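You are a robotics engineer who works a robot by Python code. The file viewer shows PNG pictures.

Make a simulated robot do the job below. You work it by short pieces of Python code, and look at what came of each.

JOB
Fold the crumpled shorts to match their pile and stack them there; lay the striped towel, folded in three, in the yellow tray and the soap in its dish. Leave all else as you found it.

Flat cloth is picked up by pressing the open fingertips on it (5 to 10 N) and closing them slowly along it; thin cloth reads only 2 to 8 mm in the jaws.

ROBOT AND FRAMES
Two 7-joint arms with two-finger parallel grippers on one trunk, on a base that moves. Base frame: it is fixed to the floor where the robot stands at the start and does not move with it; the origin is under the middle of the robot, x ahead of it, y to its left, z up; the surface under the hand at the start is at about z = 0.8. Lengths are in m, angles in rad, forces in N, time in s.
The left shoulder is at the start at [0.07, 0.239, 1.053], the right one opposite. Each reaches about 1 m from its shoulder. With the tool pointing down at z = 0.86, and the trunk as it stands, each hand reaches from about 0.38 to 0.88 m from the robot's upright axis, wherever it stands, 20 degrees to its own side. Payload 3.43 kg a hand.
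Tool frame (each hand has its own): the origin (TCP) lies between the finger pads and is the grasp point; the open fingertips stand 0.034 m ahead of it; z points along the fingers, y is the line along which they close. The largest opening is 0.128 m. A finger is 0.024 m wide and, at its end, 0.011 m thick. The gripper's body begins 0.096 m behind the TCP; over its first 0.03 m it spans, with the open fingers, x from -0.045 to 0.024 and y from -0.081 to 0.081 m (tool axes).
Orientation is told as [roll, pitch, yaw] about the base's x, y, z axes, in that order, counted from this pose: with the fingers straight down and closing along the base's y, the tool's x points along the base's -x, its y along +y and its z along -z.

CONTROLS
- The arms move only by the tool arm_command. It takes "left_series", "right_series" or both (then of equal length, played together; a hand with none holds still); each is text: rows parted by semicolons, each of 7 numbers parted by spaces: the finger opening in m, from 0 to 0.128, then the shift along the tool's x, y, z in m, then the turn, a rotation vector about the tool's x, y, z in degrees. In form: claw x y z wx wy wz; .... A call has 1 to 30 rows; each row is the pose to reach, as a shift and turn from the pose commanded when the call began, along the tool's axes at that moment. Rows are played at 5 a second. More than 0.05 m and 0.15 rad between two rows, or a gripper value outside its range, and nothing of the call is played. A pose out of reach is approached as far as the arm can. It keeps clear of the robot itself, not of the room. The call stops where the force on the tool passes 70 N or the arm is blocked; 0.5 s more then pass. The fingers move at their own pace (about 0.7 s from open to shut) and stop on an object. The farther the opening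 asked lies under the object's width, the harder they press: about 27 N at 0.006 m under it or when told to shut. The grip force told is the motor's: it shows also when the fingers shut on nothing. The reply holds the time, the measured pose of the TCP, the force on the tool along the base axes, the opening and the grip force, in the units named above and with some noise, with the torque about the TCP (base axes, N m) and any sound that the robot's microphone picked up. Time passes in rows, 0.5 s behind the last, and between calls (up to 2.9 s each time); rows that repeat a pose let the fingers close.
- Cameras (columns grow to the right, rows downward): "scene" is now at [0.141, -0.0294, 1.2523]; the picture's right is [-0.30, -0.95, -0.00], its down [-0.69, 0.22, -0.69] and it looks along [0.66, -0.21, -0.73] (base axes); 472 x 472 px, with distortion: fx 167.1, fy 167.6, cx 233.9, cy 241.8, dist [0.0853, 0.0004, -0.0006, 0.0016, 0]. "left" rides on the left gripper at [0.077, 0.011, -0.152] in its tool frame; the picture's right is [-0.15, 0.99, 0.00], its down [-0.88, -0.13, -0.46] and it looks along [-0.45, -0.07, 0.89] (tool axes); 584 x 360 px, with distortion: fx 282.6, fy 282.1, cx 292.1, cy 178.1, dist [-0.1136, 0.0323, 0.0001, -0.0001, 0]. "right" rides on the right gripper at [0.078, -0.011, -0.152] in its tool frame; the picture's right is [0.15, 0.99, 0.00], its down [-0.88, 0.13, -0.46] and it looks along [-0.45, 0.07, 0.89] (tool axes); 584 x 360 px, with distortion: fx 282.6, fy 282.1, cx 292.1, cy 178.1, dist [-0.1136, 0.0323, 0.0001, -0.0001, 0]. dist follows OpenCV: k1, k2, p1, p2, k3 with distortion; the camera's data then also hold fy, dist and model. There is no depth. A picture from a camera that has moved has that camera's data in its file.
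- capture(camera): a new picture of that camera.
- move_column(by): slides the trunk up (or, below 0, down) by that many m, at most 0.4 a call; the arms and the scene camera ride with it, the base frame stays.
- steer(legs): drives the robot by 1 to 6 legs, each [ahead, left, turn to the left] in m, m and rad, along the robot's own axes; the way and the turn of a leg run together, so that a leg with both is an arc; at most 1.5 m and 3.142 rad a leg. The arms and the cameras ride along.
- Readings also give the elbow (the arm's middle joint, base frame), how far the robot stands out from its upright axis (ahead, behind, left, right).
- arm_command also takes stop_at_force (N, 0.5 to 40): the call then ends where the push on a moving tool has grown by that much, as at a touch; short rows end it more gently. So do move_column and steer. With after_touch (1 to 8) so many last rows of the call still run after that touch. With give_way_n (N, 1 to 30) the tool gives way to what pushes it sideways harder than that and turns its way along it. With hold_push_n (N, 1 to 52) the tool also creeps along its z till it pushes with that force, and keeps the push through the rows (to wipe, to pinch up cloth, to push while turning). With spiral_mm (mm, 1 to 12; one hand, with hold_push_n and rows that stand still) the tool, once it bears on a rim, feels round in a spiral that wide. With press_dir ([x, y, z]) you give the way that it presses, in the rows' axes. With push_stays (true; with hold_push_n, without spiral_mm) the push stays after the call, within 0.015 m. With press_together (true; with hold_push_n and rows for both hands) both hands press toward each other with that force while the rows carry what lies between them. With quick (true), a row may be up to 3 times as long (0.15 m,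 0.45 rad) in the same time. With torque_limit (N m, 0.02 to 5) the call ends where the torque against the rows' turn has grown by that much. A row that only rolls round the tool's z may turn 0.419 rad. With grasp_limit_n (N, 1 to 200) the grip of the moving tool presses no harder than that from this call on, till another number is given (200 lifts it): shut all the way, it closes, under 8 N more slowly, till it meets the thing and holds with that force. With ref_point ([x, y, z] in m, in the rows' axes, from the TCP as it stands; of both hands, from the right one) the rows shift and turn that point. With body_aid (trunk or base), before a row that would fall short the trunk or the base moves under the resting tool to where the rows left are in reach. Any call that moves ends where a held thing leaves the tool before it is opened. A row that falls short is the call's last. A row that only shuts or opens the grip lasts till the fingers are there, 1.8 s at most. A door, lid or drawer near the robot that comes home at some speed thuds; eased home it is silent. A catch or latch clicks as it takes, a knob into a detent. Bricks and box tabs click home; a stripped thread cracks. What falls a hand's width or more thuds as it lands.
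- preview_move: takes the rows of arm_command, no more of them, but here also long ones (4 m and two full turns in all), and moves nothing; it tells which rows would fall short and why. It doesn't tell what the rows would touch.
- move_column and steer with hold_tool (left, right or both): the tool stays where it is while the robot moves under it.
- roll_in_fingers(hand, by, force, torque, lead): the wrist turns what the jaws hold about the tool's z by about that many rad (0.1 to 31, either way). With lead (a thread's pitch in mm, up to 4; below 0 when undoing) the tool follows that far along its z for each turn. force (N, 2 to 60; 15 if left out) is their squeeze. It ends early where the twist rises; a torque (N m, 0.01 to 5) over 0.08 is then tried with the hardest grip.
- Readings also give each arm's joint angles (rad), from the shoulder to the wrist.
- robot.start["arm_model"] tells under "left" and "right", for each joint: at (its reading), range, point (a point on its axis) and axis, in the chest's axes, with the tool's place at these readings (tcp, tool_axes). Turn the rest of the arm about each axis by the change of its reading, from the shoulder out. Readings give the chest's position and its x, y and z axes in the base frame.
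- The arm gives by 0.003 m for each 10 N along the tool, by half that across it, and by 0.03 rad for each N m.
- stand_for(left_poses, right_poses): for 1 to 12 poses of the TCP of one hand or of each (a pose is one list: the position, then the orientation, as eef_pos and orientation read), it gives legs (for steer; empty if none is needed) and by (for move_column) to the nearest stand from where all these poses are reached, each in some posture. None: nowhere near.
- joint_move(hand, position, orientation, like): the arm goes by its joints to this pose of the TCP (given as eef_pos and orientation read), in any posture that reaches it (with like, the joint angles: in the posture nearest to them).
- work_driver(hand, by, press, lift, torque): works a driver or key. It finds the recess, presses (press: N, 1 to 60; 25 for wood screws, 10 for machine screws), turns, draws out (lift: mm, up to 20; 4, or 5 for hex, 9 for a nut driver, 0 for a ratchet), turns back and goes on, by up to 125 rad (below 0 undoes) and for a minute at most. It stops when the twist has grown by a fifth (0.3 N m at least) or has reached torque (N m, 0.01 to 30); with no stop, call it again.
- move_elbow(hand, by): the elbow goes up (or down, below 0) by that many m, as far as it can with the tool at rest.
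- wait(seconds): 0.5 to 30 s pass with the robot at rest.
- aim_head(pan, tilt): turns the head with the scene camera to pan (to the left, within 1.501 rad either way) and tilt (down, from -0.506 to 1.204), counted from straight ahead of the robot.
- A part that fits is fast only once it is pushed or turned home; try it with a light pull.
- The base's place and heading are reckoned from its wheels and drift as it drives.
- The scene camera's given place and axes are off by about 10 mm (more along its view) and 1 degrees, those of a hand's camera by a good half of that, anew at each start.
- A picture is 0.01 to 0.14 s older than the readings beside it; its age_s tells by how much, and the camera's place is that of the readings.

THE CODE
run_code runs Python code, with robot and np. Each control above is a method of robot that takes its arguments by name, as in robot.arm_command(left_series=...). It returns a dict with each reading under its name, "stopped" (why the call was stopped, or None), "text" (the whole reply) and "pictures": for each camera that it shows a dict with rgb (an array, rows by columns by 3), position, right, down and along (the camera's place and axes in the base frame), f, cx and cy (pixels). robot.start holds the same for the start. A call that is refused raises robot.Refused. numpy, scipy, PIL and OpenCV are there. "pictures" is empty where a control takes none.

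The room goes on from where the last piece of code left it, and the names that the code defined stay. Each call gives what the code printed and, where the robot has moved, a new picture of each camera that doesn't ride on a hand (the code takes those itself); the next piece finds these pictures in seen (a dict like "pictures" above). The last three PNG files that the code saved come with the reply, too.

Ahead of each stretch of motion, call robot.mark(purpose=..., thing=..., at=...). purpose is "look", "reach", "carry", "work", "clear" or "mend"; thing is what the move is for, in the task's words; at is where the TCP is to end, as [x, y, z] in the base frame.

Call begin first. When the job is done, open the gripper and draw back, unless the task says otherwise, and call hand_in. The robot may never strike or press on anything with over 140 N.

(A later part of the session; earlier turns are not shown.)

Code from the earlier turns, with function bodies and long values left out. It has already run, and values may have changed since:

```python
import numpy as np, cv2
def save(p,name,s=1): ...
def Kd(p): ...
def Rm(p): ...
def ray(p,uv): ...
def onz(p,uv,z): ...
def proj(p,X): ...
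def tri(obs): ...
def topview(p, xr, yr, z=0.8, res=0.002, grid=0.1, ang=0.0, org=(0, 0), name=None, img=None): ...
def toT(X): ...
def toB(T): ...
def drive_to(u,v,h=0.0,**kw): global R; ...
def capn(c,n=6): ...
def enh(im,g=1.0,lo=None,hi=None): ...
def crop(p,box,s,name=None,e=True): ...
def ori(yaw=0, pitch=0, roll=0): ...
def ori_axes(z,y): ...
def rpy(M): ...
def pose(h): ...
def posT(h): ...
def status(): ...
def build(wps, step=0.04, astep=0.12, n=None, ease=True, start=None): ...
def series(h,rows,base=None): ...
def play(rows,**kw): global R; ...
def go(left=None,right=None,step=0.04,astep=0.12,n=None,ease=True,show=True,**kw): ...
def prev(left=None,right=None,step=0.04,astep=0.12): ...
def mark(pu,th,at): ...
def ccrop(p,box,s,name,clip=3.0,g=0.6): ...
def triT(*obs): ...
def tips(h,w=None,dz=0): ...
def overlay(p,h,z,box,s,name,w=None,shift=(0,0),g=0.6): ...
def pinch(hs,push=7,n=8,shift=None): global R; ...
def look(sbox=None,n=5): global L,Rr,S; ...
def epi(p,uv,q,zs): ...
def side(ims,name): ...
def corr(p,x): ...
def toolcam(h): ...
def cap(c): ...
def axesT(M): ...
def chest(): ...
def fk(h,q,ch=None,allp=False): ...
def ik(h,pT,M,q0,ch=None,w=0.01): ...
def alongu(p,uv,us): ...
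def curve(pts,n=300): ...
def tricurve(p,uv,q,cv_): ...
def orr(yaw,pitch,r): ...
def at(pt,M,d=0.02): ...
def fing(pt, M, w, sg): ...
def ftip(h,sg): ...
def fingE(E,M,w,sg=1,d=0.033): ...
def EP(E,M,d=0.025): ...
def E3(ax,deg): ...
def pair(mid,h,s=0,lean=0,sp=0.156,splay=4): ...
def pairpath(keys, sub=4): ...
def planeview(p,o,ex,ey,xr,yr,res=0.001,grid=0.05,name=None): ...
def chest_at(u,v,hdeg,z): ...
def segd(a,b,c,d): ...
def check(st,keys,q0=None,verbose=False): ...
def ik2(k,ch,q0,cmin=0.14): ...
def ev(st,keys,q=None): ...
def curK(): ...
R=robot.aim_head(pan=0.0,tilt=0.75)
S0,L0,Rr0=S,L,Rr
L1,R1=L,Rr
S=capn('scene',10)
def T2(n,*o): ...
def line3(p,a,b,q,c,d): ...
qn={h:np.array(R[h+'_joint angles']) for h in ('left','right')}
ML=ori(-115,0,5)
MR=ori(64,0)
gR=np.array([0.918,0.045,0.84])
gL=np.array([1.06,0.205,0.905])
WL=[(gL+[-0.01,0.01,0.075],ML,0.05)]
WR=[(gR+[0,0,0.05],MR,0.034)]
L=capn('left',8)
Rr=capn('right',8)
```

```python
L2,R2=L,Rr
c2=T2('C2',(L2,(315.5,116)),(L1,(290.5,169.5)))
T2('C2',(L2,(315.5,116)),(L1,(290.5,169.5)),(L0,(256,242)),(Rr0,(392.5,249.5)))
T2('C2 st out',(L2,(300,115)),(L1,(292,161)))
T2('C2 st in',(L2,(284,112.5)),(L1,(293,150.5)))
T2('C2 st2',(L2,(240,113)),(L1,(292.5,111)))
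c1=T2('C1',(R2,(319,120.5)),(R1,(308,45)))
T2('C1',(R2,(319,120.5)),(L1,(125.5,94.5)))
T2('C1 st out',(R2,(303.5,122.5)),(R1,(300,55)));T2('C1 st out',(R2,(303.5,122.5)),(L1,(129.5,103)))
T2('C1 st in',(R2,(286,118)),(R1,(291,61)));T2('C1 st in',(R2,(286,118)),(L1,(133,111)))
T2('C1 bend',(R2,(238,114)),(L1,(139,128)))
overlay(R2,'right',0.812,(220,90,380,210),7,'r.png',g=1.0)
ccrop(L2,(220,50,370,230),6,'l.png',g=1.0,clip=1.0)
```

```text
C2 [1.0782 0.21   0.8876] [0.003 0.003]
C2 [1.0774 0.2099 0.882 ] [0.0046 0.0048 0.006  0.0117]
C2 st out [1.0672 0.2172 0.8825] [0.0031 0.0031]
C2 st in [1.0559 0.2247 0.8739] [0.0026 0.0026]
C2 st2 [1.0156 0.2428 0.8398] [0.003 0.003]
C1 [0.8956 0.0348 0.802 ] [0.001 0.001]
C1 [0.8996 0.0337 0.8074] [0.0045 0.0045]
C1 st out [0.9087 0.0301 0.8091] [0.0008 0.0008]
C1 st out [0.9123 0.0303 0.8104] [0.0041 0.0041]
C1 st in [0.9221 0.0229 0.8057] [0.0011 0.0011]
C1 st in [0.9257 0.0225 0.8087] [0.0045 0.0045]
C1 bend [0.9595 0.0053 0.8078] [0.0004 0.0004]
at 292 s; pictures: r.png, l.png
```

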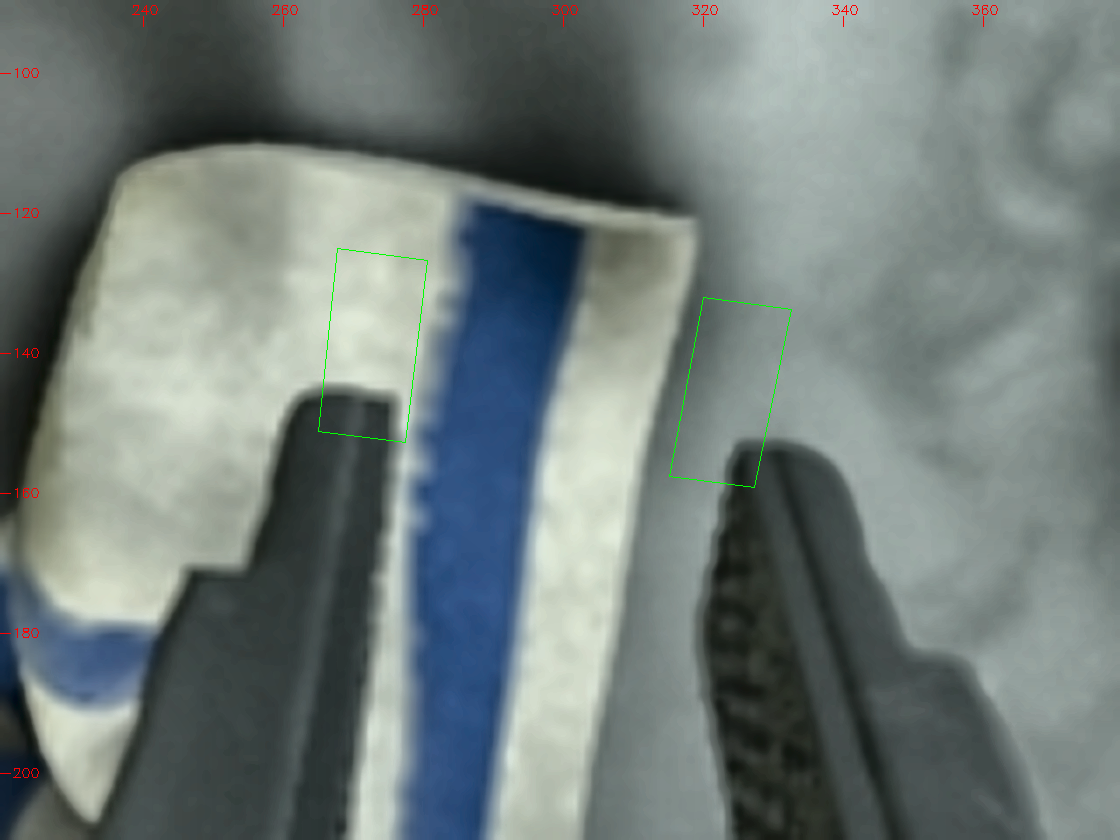

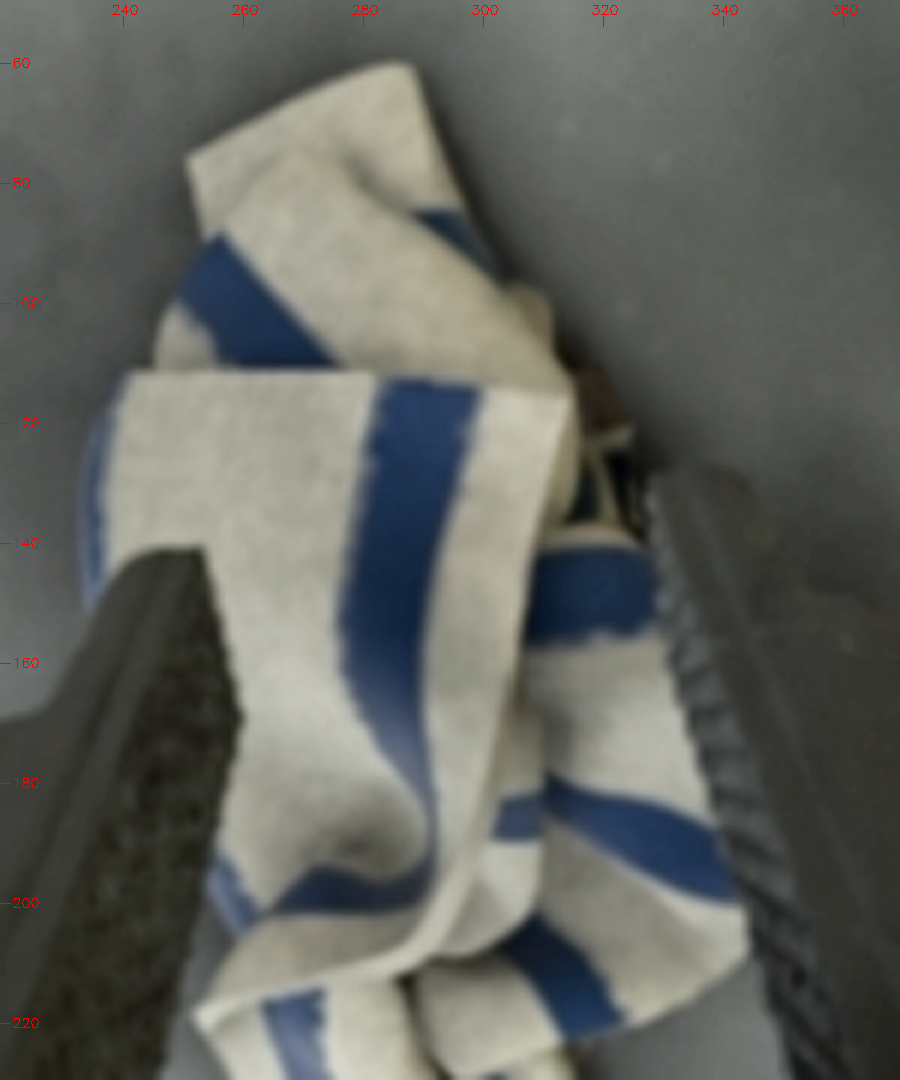

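```python
e1=np.array([0.44,0.9,0]); d1=np.array([0.9,-0.44,0])
gR=posT('right')-0.003*e1-0.001*d1; 
E2=np.array([1.071,0.196,0.884]); d2=np.array([-0.9,0.43,0]); ML=ori(-115.5,0,0)
gL=E2+0.020*d2; gL[2]=0.865+0.034
mark('reach','striped towel',[gR[0],gR[1],0.84])
WL=[(gL+[0,0,0.03],ML,0.05),(gL,ML,0.05)]; WR=[((gR[0],gR[1],0.872),MR,0.034),((gR[0],gR[1],0.852),MR,0.034)]
prev(left=WL,right=WR)
go(left=WL,right=WR,step=0.02)
go(right=[((gR[0],gR[1],0.832),MR,0.034)],step=0.004,stop_at_force=4)
L=capn('left',4); Rr=capn('right',4); save(L,'l.png',2); save(Rr,'r.png',2)
```

```text
rows 3 every row is in reach
t 293.9 stopped None
left [1.0535 0.2041 0.8991] rpy [   0.     0.  -115.7] w 0.0504 gf 0.1 F [-0.3  0.1  0.4] q [1.386, 0.361, -1.635, 0.771, 1.538, -1.351, -1.279] elb [0.78 0.4  1.21]
right [0.9158 0.0418 0.8512] rpy [ 0.1 -0.1 64.1] w 0.0339 gf 0.0 F [0.2 0.  0.9] q [1.344, -0.082, -1.775, 0.784, 1.536, -1.276, -0.543] elb [ 0.62 -0.11  1.19]
  >> left joints allow a turn about the tool's z of: [1.571, -4.189]
  >> right joints allow a turn about the tool's z of: [3.491, -2.443]
t 295.9 stopped stopped in row 6 (right hand): the force on the tool changed by as much as was asked; the commanded pose now lies on the row's line, as far along as the tool got
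left [1.0531 0.2041 0.8987] rpy [   0.1   -0.  -115.7] w 0.0504 gf 0.0 F [0.1 0.1 0.3] q [1.382, 0.361, -1.635, 0.771, 1.536, -1.347, -1.279] elb [0.78 0.4  1.21]
right [0.9155 0.0417 0.837 ] rpy [-0.1 -0.1 64. ] w 0.0339 gf 0.1 F [ 0.8 -1.1  2.5] q [1.33, -0.098, -1.81, 0.747, 1.557, -1.244, -0.559] elb [ 0.62 -0.1   1.18]
  >> right joints allow a turn about the tool's z of: [3.491, -2.269]
  >> stopped in row 6 (right hand): the force on the tool changed by as much as was asked; the commanded pose now lies on the row's line, as far along as the tool got
at 296 s; pictures: scene, l.png, r.png
```

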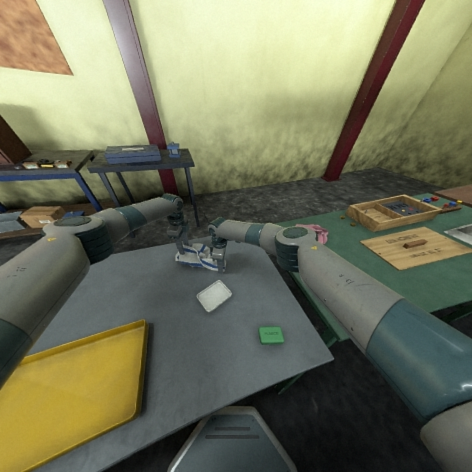

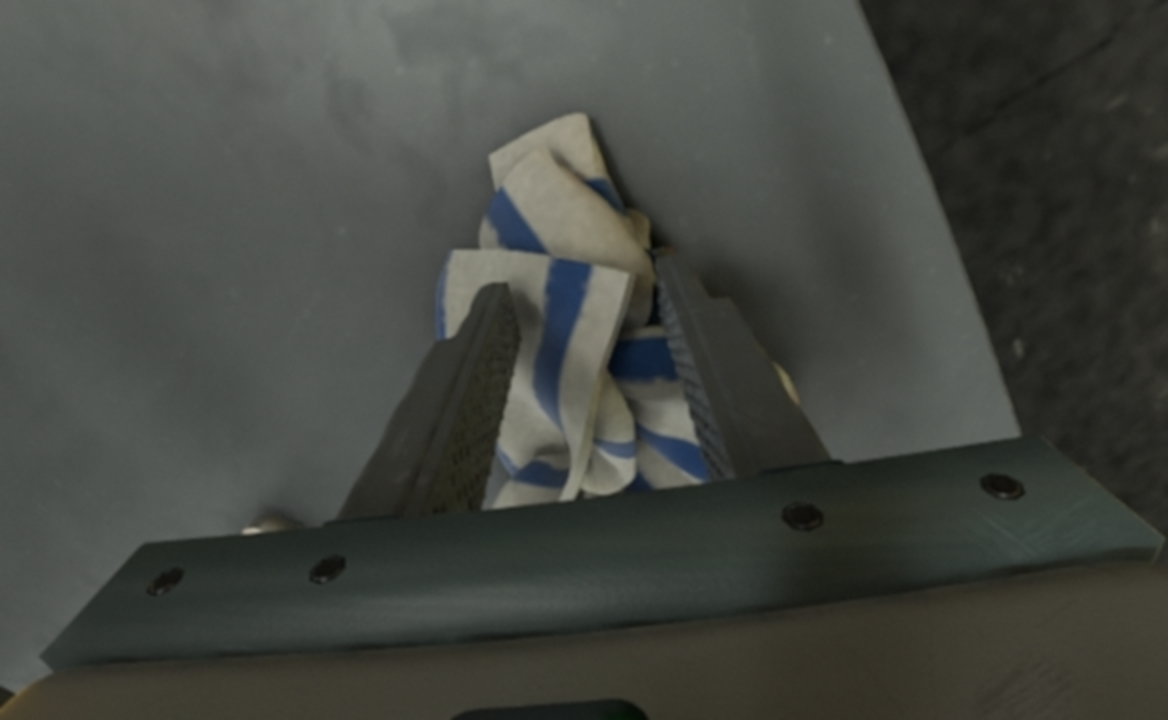

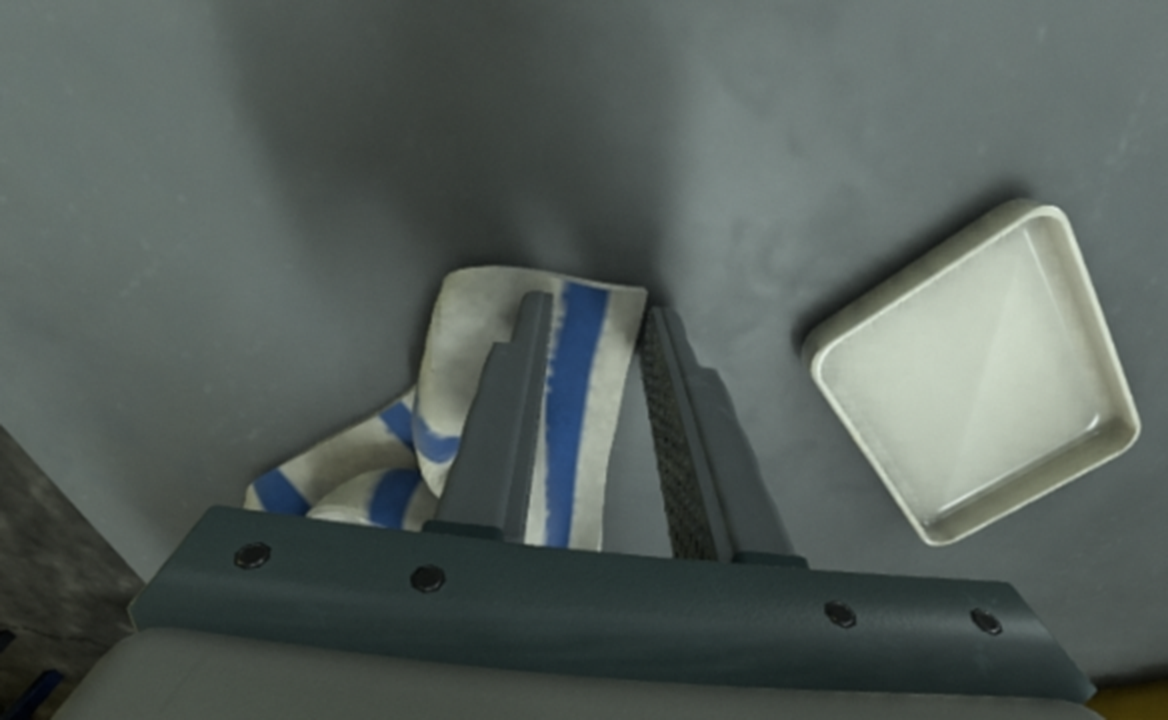

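```python
L3=L
def intool(h,X): 
    p,M=pose(h); return (M.T@(toB(X)-p)).round(4)
for n,a,b,c in (('C2',(315,136.5),(315.5,116),(290.5,169.5)),('so',(296,132.5),(300,115),(292,161)),('si',(276.5,129),(284,112.5),(293,150.5))):
    X=T2(n,(L3,a),(L2,b)); Y=T2(n,(L3,a),(L1,c)); print(intool('left',X),intool('left',Y))
overlay(L3,'left',0.865,(220,90,370,230),7,'l.png',g=1.0)
```

```text
C2 [1.0774 0.2158 0.9071] [0.0029 0.0029]
C2 [1.0749 0.2136 0.8901] [0.0005 0.0005]
[ 0.0211  0.0169 -0.0083] [0.0181 0.0155 0.0086]
so [1.0671 0.219  0.8908] [0.0026 0.0026]
so [1.0659 0.2202 0.8834] [0.0006 0.0006]
[0.0195 0.0062 0.0079] [0.0201 0.0045 0.0153]
si [1.0561 0.2251 0.879 ] [0.0019 0.0019]
si [1.0553 0.2267 0.8743] [0.0007 0.0007]
[ 0.0203 -0.0064  0.0197] [ 0.0214 -0.0078  0.0244]
at 296 s; pictures: l.png
```

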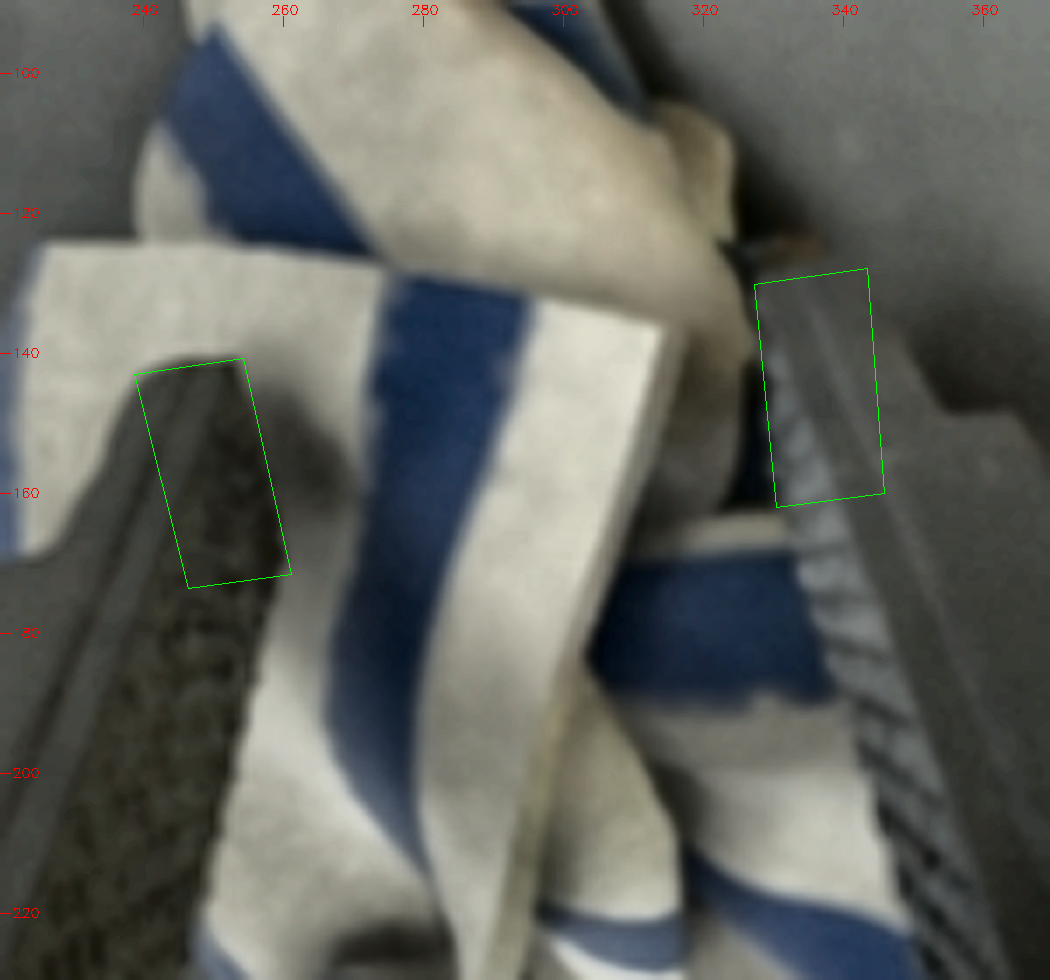

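```python
pinch('right',7,6)
p0=posT('left')
rows={'left':[(toB(p0+d2*0.006*t+[0,0,0.007*t]),ML,0.05*(1-t)) for t in (0.25,0.5,0.75,1,1)]}
play(rows); status()
L=capn('left',4); Rr=capn('right',4); save(L,'l.png',2); save(Rr,'r.png',2)
```

```text
t 303.2 stopped None
left [1.0529 0.2044 0.8991] rpy [   0.1   -0.  -115.7] w 0.0504 gf 0.1 F [0.1 0.  0.5] q [1.382, 0.36, -1.635, 0.77, 1.536, -1.347, -1.279] elb [0.78 0.4  1.21]
right [0.9161 0.0413 0.8365] rpy [-0.4 -0.2 63.6] w 0.0059 gf 5.8 F [-0.2 -0.   7.1] q [1.328, -0.098, -1.806, 0.747, 1.55, -1.241, -0.552] elb [ 0.62 -0.1   1.18]
  >> right joints allow a turn about the tool's z of: [3.491, -2.269]
t 304.6 stopped None
left [1.0473 0.2072 0.907 ] rpy [   0.    -0.2 -115.6] w 0.0109 gf 25.0 F [ 0.1  0.2 -0.6] q [1.393, 0.387, -1.632, 0.829, 1.534, -1.36, -1.25] elb [0.78 0.41 1.22]
right [0.9161 0.0413 0.8365] rpy [-0.4 -0.2 63.6] w 0.0059 gf 5.4 F [ 0.2 -0.3  7.2] q [1.328, -0.098, -1.806, 0.747, 1.55, -1.241, -0.552] elb [ 0.62 -0.1   1.18]
  >> left joints allow a turn about the tool's z of: [1.745, -4.189]
at 305 s; pictures: scene, l.png, r.png
```

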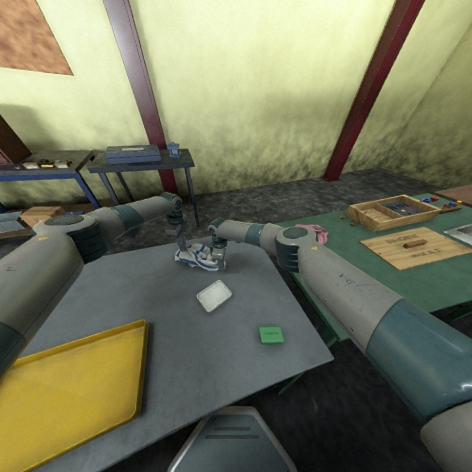

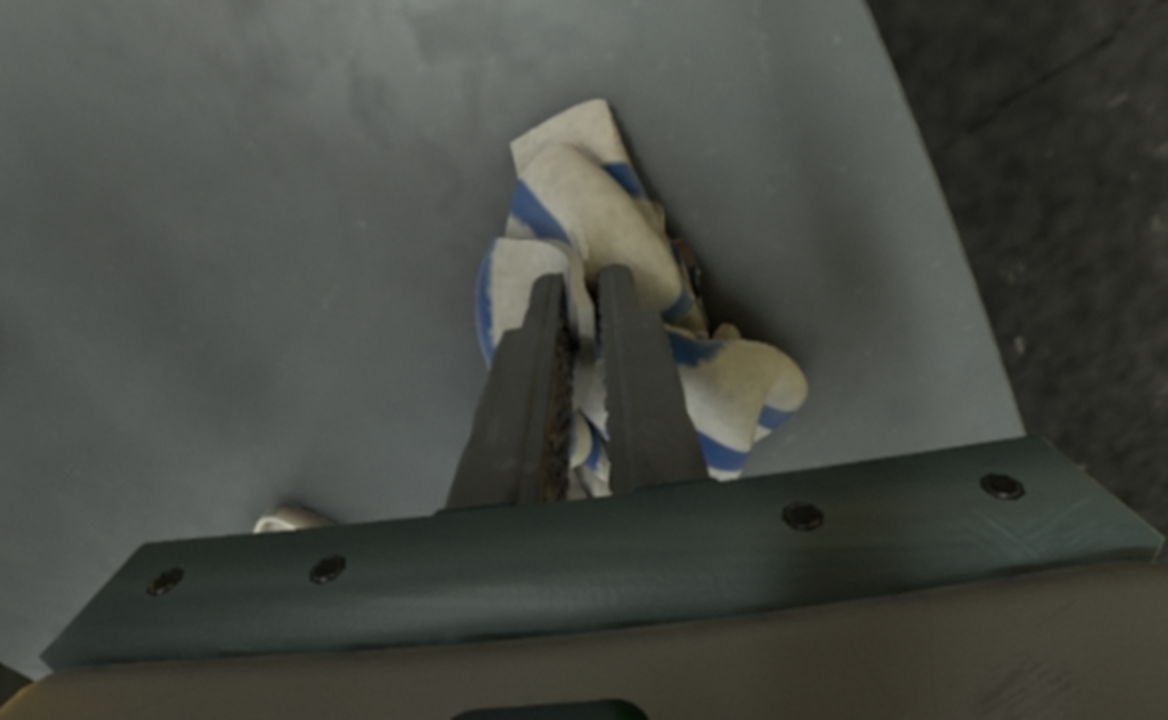

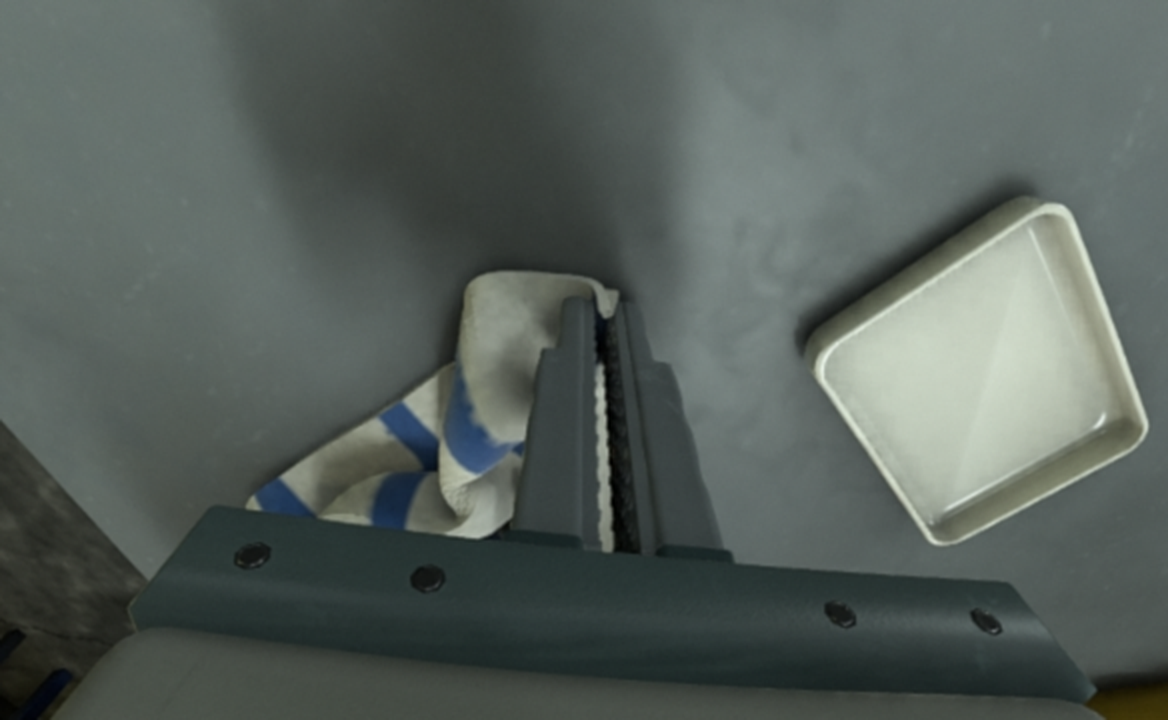

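```python
L4=capn('left',10); R4=capn('right',10); S=capn('scene',10)
ccrop(L4,(230,90,410,260),6.5,'l.png',g=0.7,clip=2.0); ccrop(L3,(280,80,400,200),8,'l3.png',g=0.6,clip=2.0); ccrop(S,(165,225,245,285),14,'s.png',g=0.9,clip=1.0)
```

```text
at 305 s; pictures: l.png, l3.png, s.png
```

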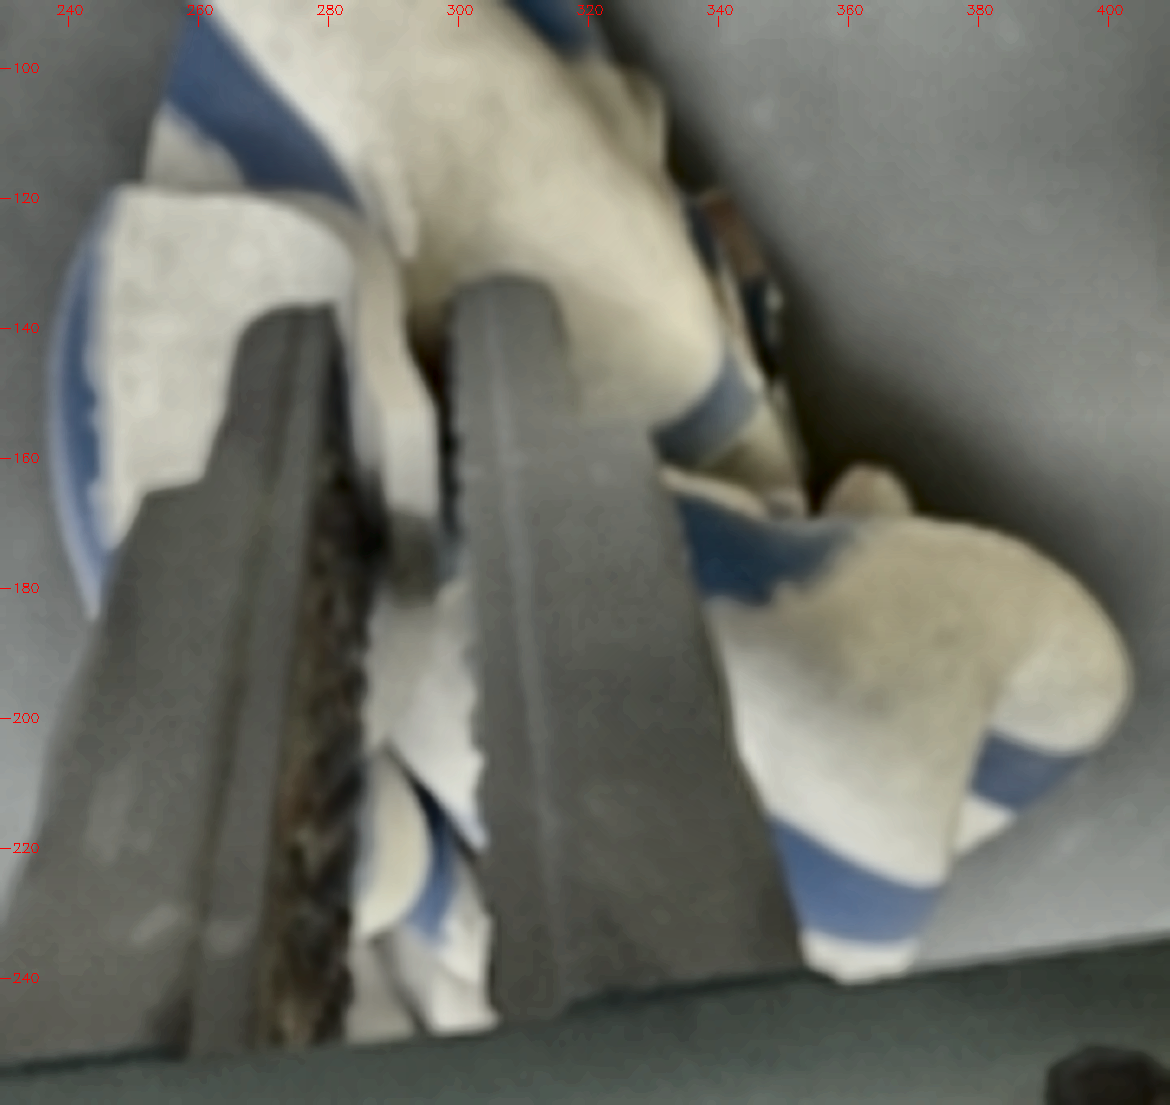

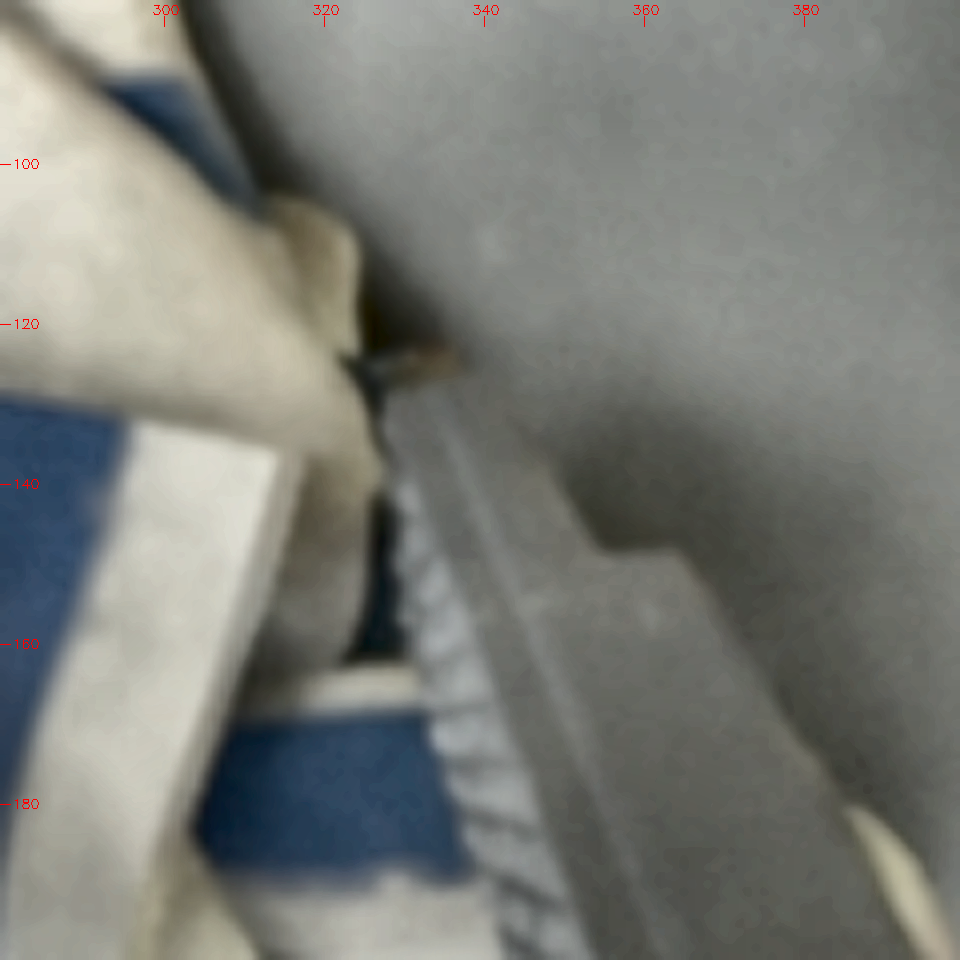

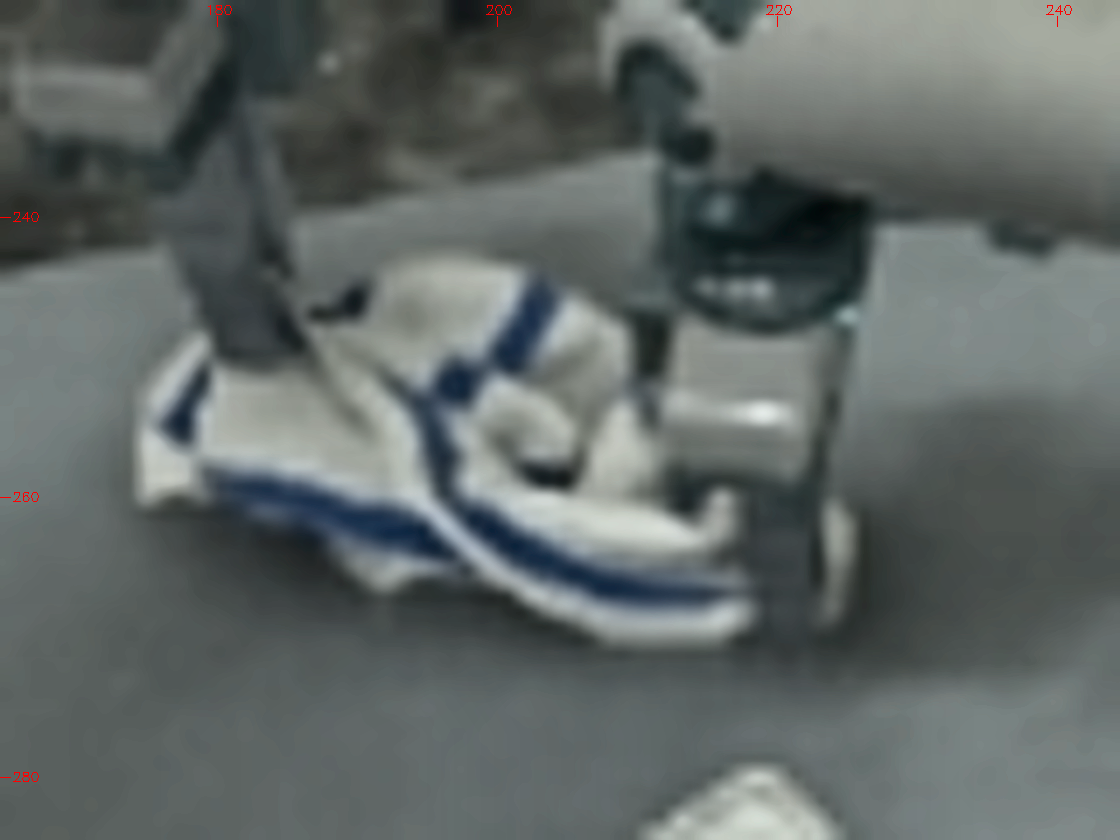

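```python
pl0=posT('left'); pr0=posT('right')
mark('work','striped towel',pl0+[-0.03,0.02,0.09])
go(left=[(pl0+[-0.025,0.015,0.08],ori(-112,0,0),0)],right=[(pr0+[0.0,0.0,0.09],ori(68,0),0)],step=0.015)
L=capn('left',5); Rr=capn('right',5); S=capn('scene',8); save(L,'l.png',2); save(Rr,'r.png',2); ccrop(S,(155,205,255,295),11,'s.png',g=0.9,clip=1.0)
```

```text
t 306.6 stopped None
left [1.0226 0.2222 0.9857] rpy [  -0.     0.2 -112.1] w 0.0109 gf 24.3 F [ 0.1 -0.3 -0.7] q [1.497, 0.517, -1.623, 1.108, 1.546, -1.461, -1.042] elb [0.79 0.47 1.26]
right [0.9162 0.0411 0.9232] rpy [ 0.3  0.3 68. ] w 0.0056 gf 4.9 F [ 0.8 -0.3 -0.2] q [1.443, -0.04, -1.74, 0.901, 1.569, -1.365, -0.553] elb [ 0.63 -0.13  1.23]
  >> left joints allow a turn about the tool's z of: [1.92, -4.014]
  >> right joints allow a turn about the tool's z of: [3.491, -2.269]
at 307 s; pictures: scene, l.png, r.png, s.png
```

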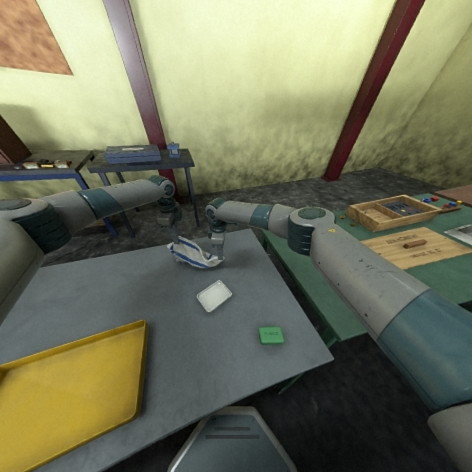

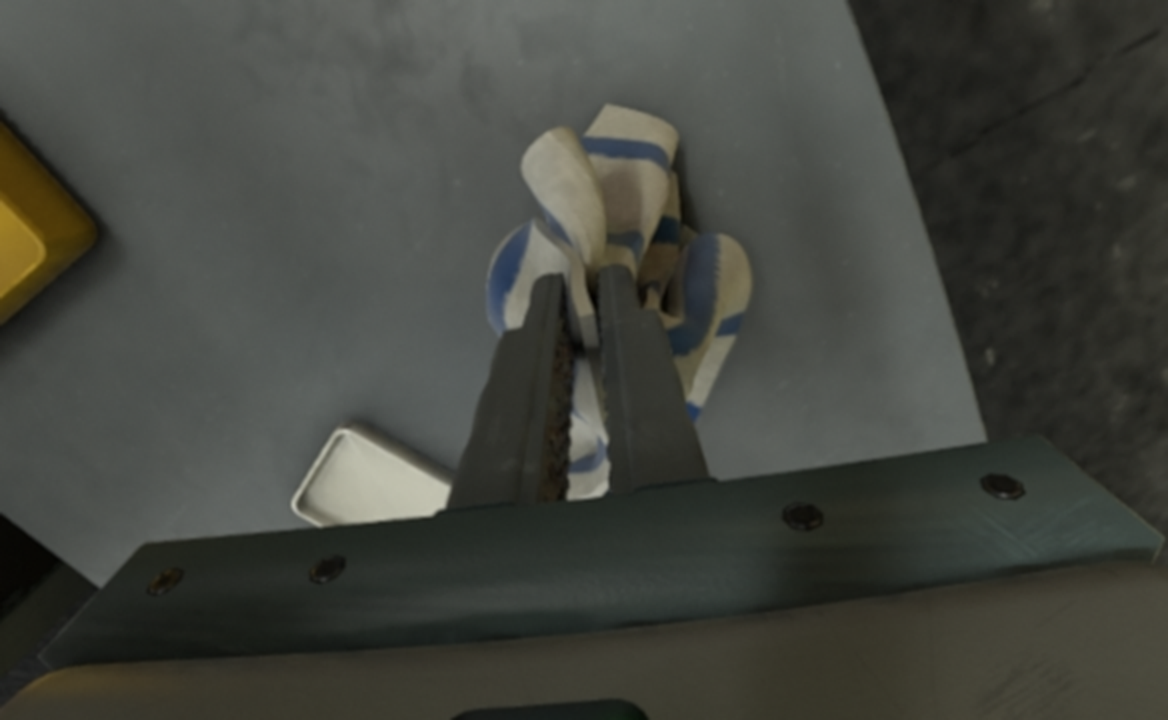

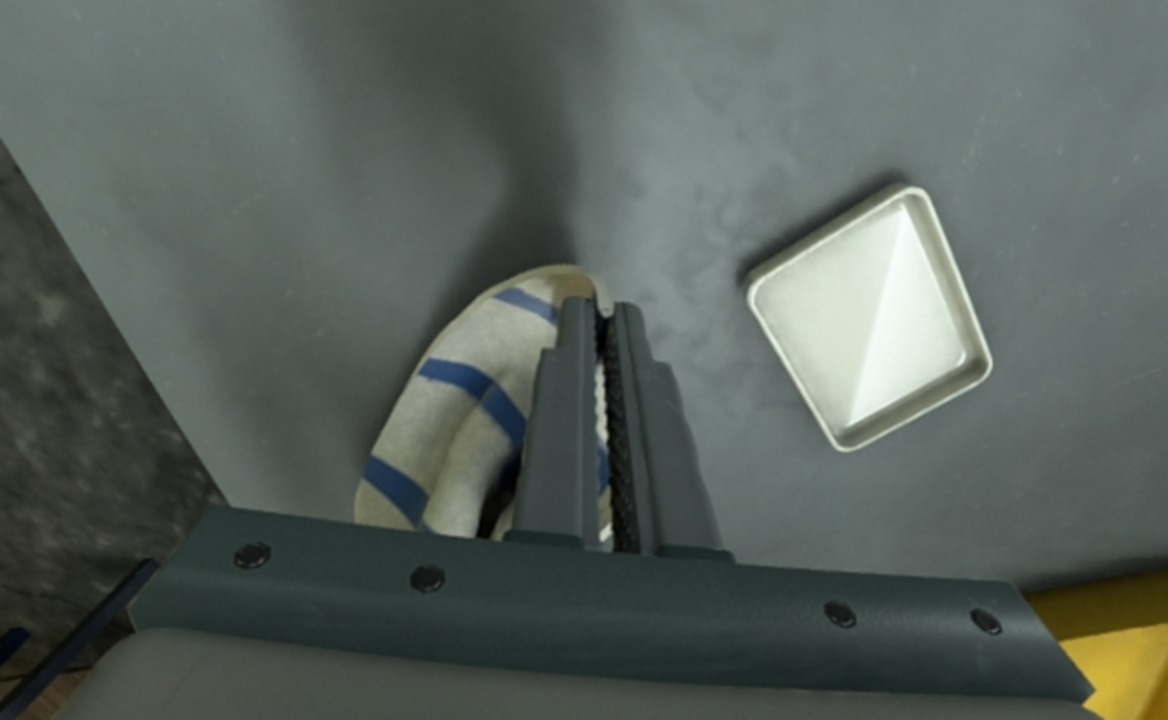

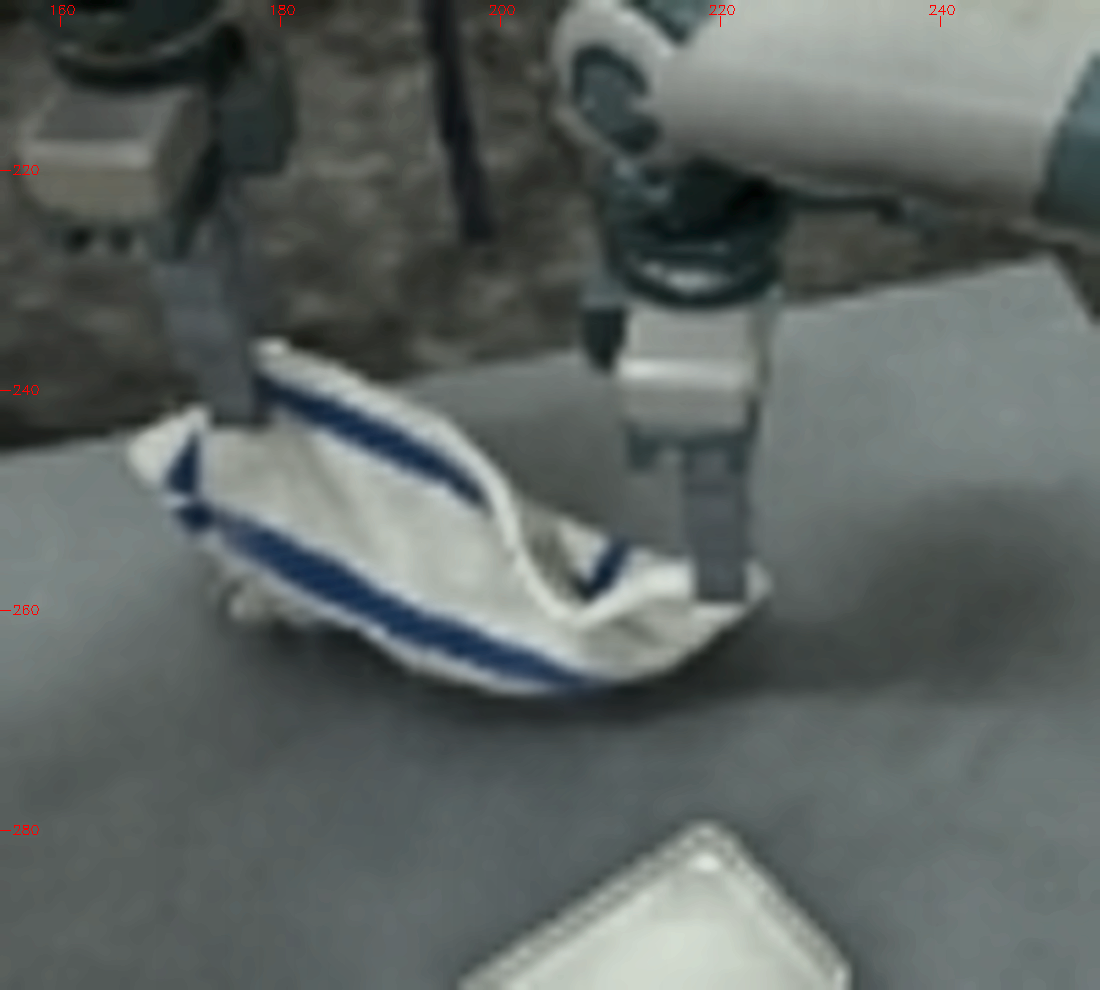

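```python
mark('mend','striped towel',pl0)
rows=build(dict(left=[(pl0+[0,0,0.002],ML,0)]),step=0.02)
rows['left']+=[(rows['left'][-1][0],ML,0.026)]*2
play(rows); status()
L=capn('left',6); S=capn('scene',8); ccrop(L,(220,60,410,260),5.5,'l.png',g=0.8,clip=1.5); ccrop(S,(155,205,255,295),11,'s.png',g=0.9,clip=1.0)
```

```text
t 308.4 stopped None
left [1.0465 0.2069 0.9097] rpy [   0.1    0.1 -115.3] w 0.0259 gf 0.3 F [-0.2  0.3  0.2] q [1.388, 0.394, -1.609, 0.846, 1.51, -1.372, -1.23] elb [0.78 0.42 1.22]
right [0.9156 0.0417 0.923 ] rpy [ 0.3  0.3 68. ] w 0.0056 gf 5.3 F [ 1.  -0.4  0.7] q [1.442, -0.04, -1.742, 0.902, 1.569, -1.365, -0.553] elb [ 0.63 -0.13  1.23]
  >> left joints allow a turn about the tool's z of: [1.745, -4.189]
at 309 s; pictures: scene, l.png, s.png
```

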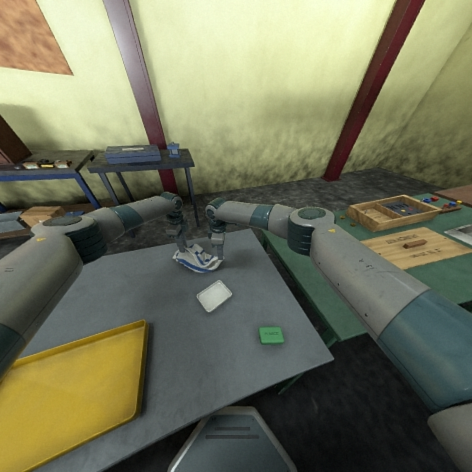

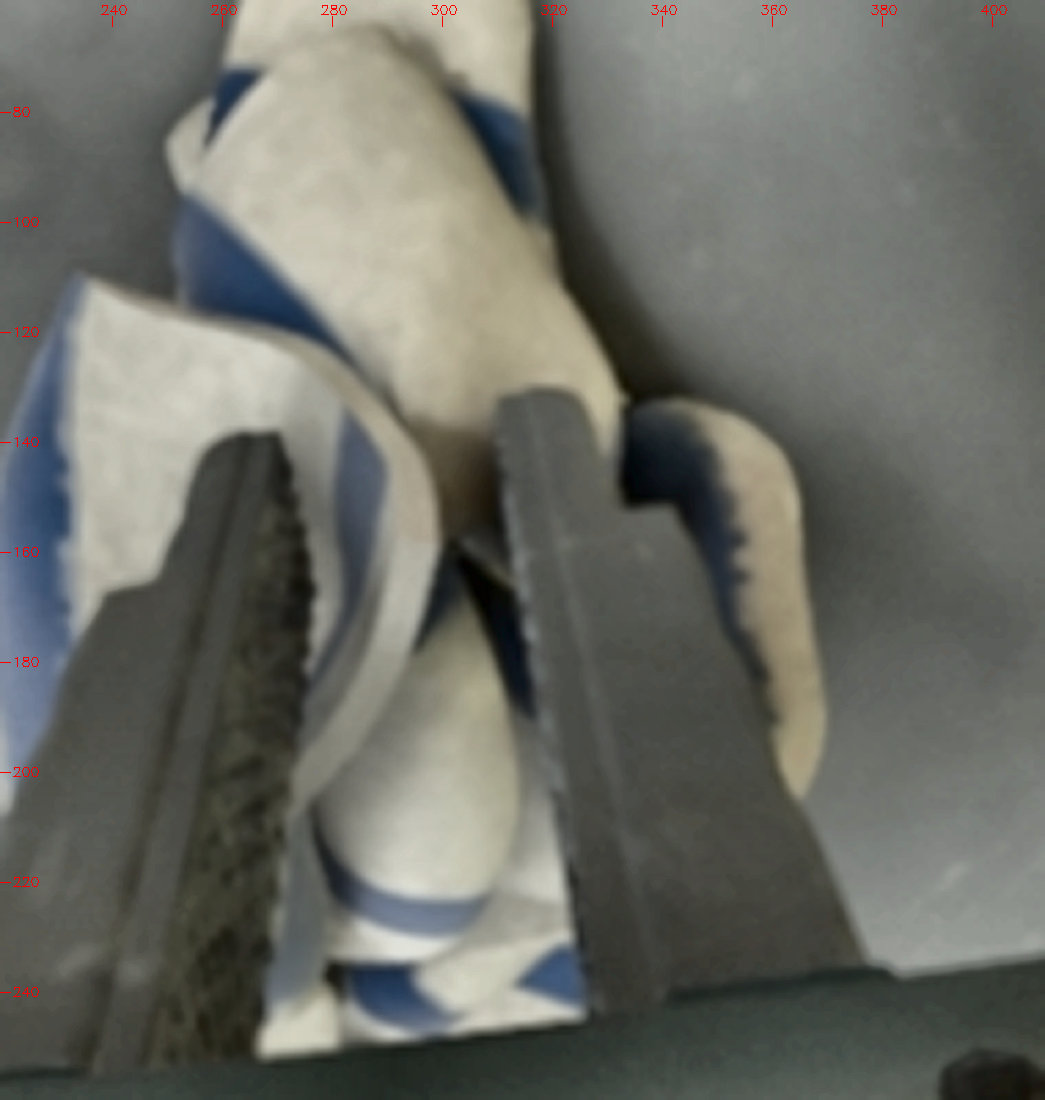

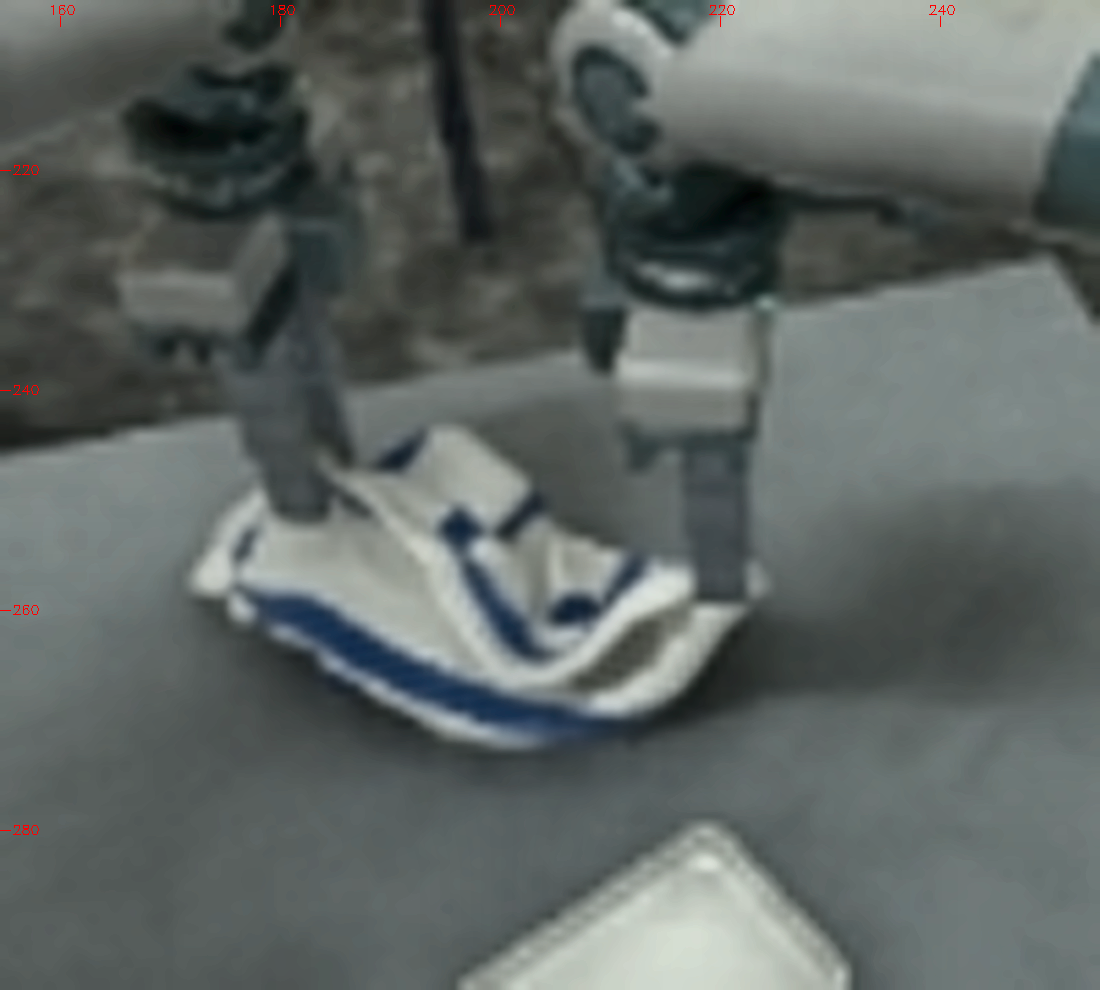

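```python
p0=posT('left')
rows={'left':[(toB(p0+[0,0,dz]),ML,g) for dz,g in ((0.007,0.026),(0.013,0.026),(0.014,0.014),(0.014,0.0),(0.014,0.0))]}
play(rows); status()
L=capn('left',6); ccrop(L,(220,60,410,260),5.5,'l.png',g=0.8,clip=1.5)
```

```text
t 310.7 stopped None
left [1.0471 0.2066 0.9232] rpy [  -0.1   -0.2 -115.7] w 0.0109 gf 25.3 F [-0.   0.1  0.4] q [1.401, 0.4, -1.599, 0.855, 1.515, -1.395, -1.237] elb [0.78 0.42 1.22]
right [0.9157 0.0414 0.9228] rpy [ 0.3  0.3 68. ] w 0.0056 gf 5.5 F [ 0.9 -0.4  0.6] q [1.442, -0.04, -1.742, 0.902, 1.569, -1.365, -0.553] elb [ 0.63 -0.13  1.23]
  >> left joints allow a turn about the tool's z of: [1.745, -4.189]
at 311 s; pictures: scene, l.png
```

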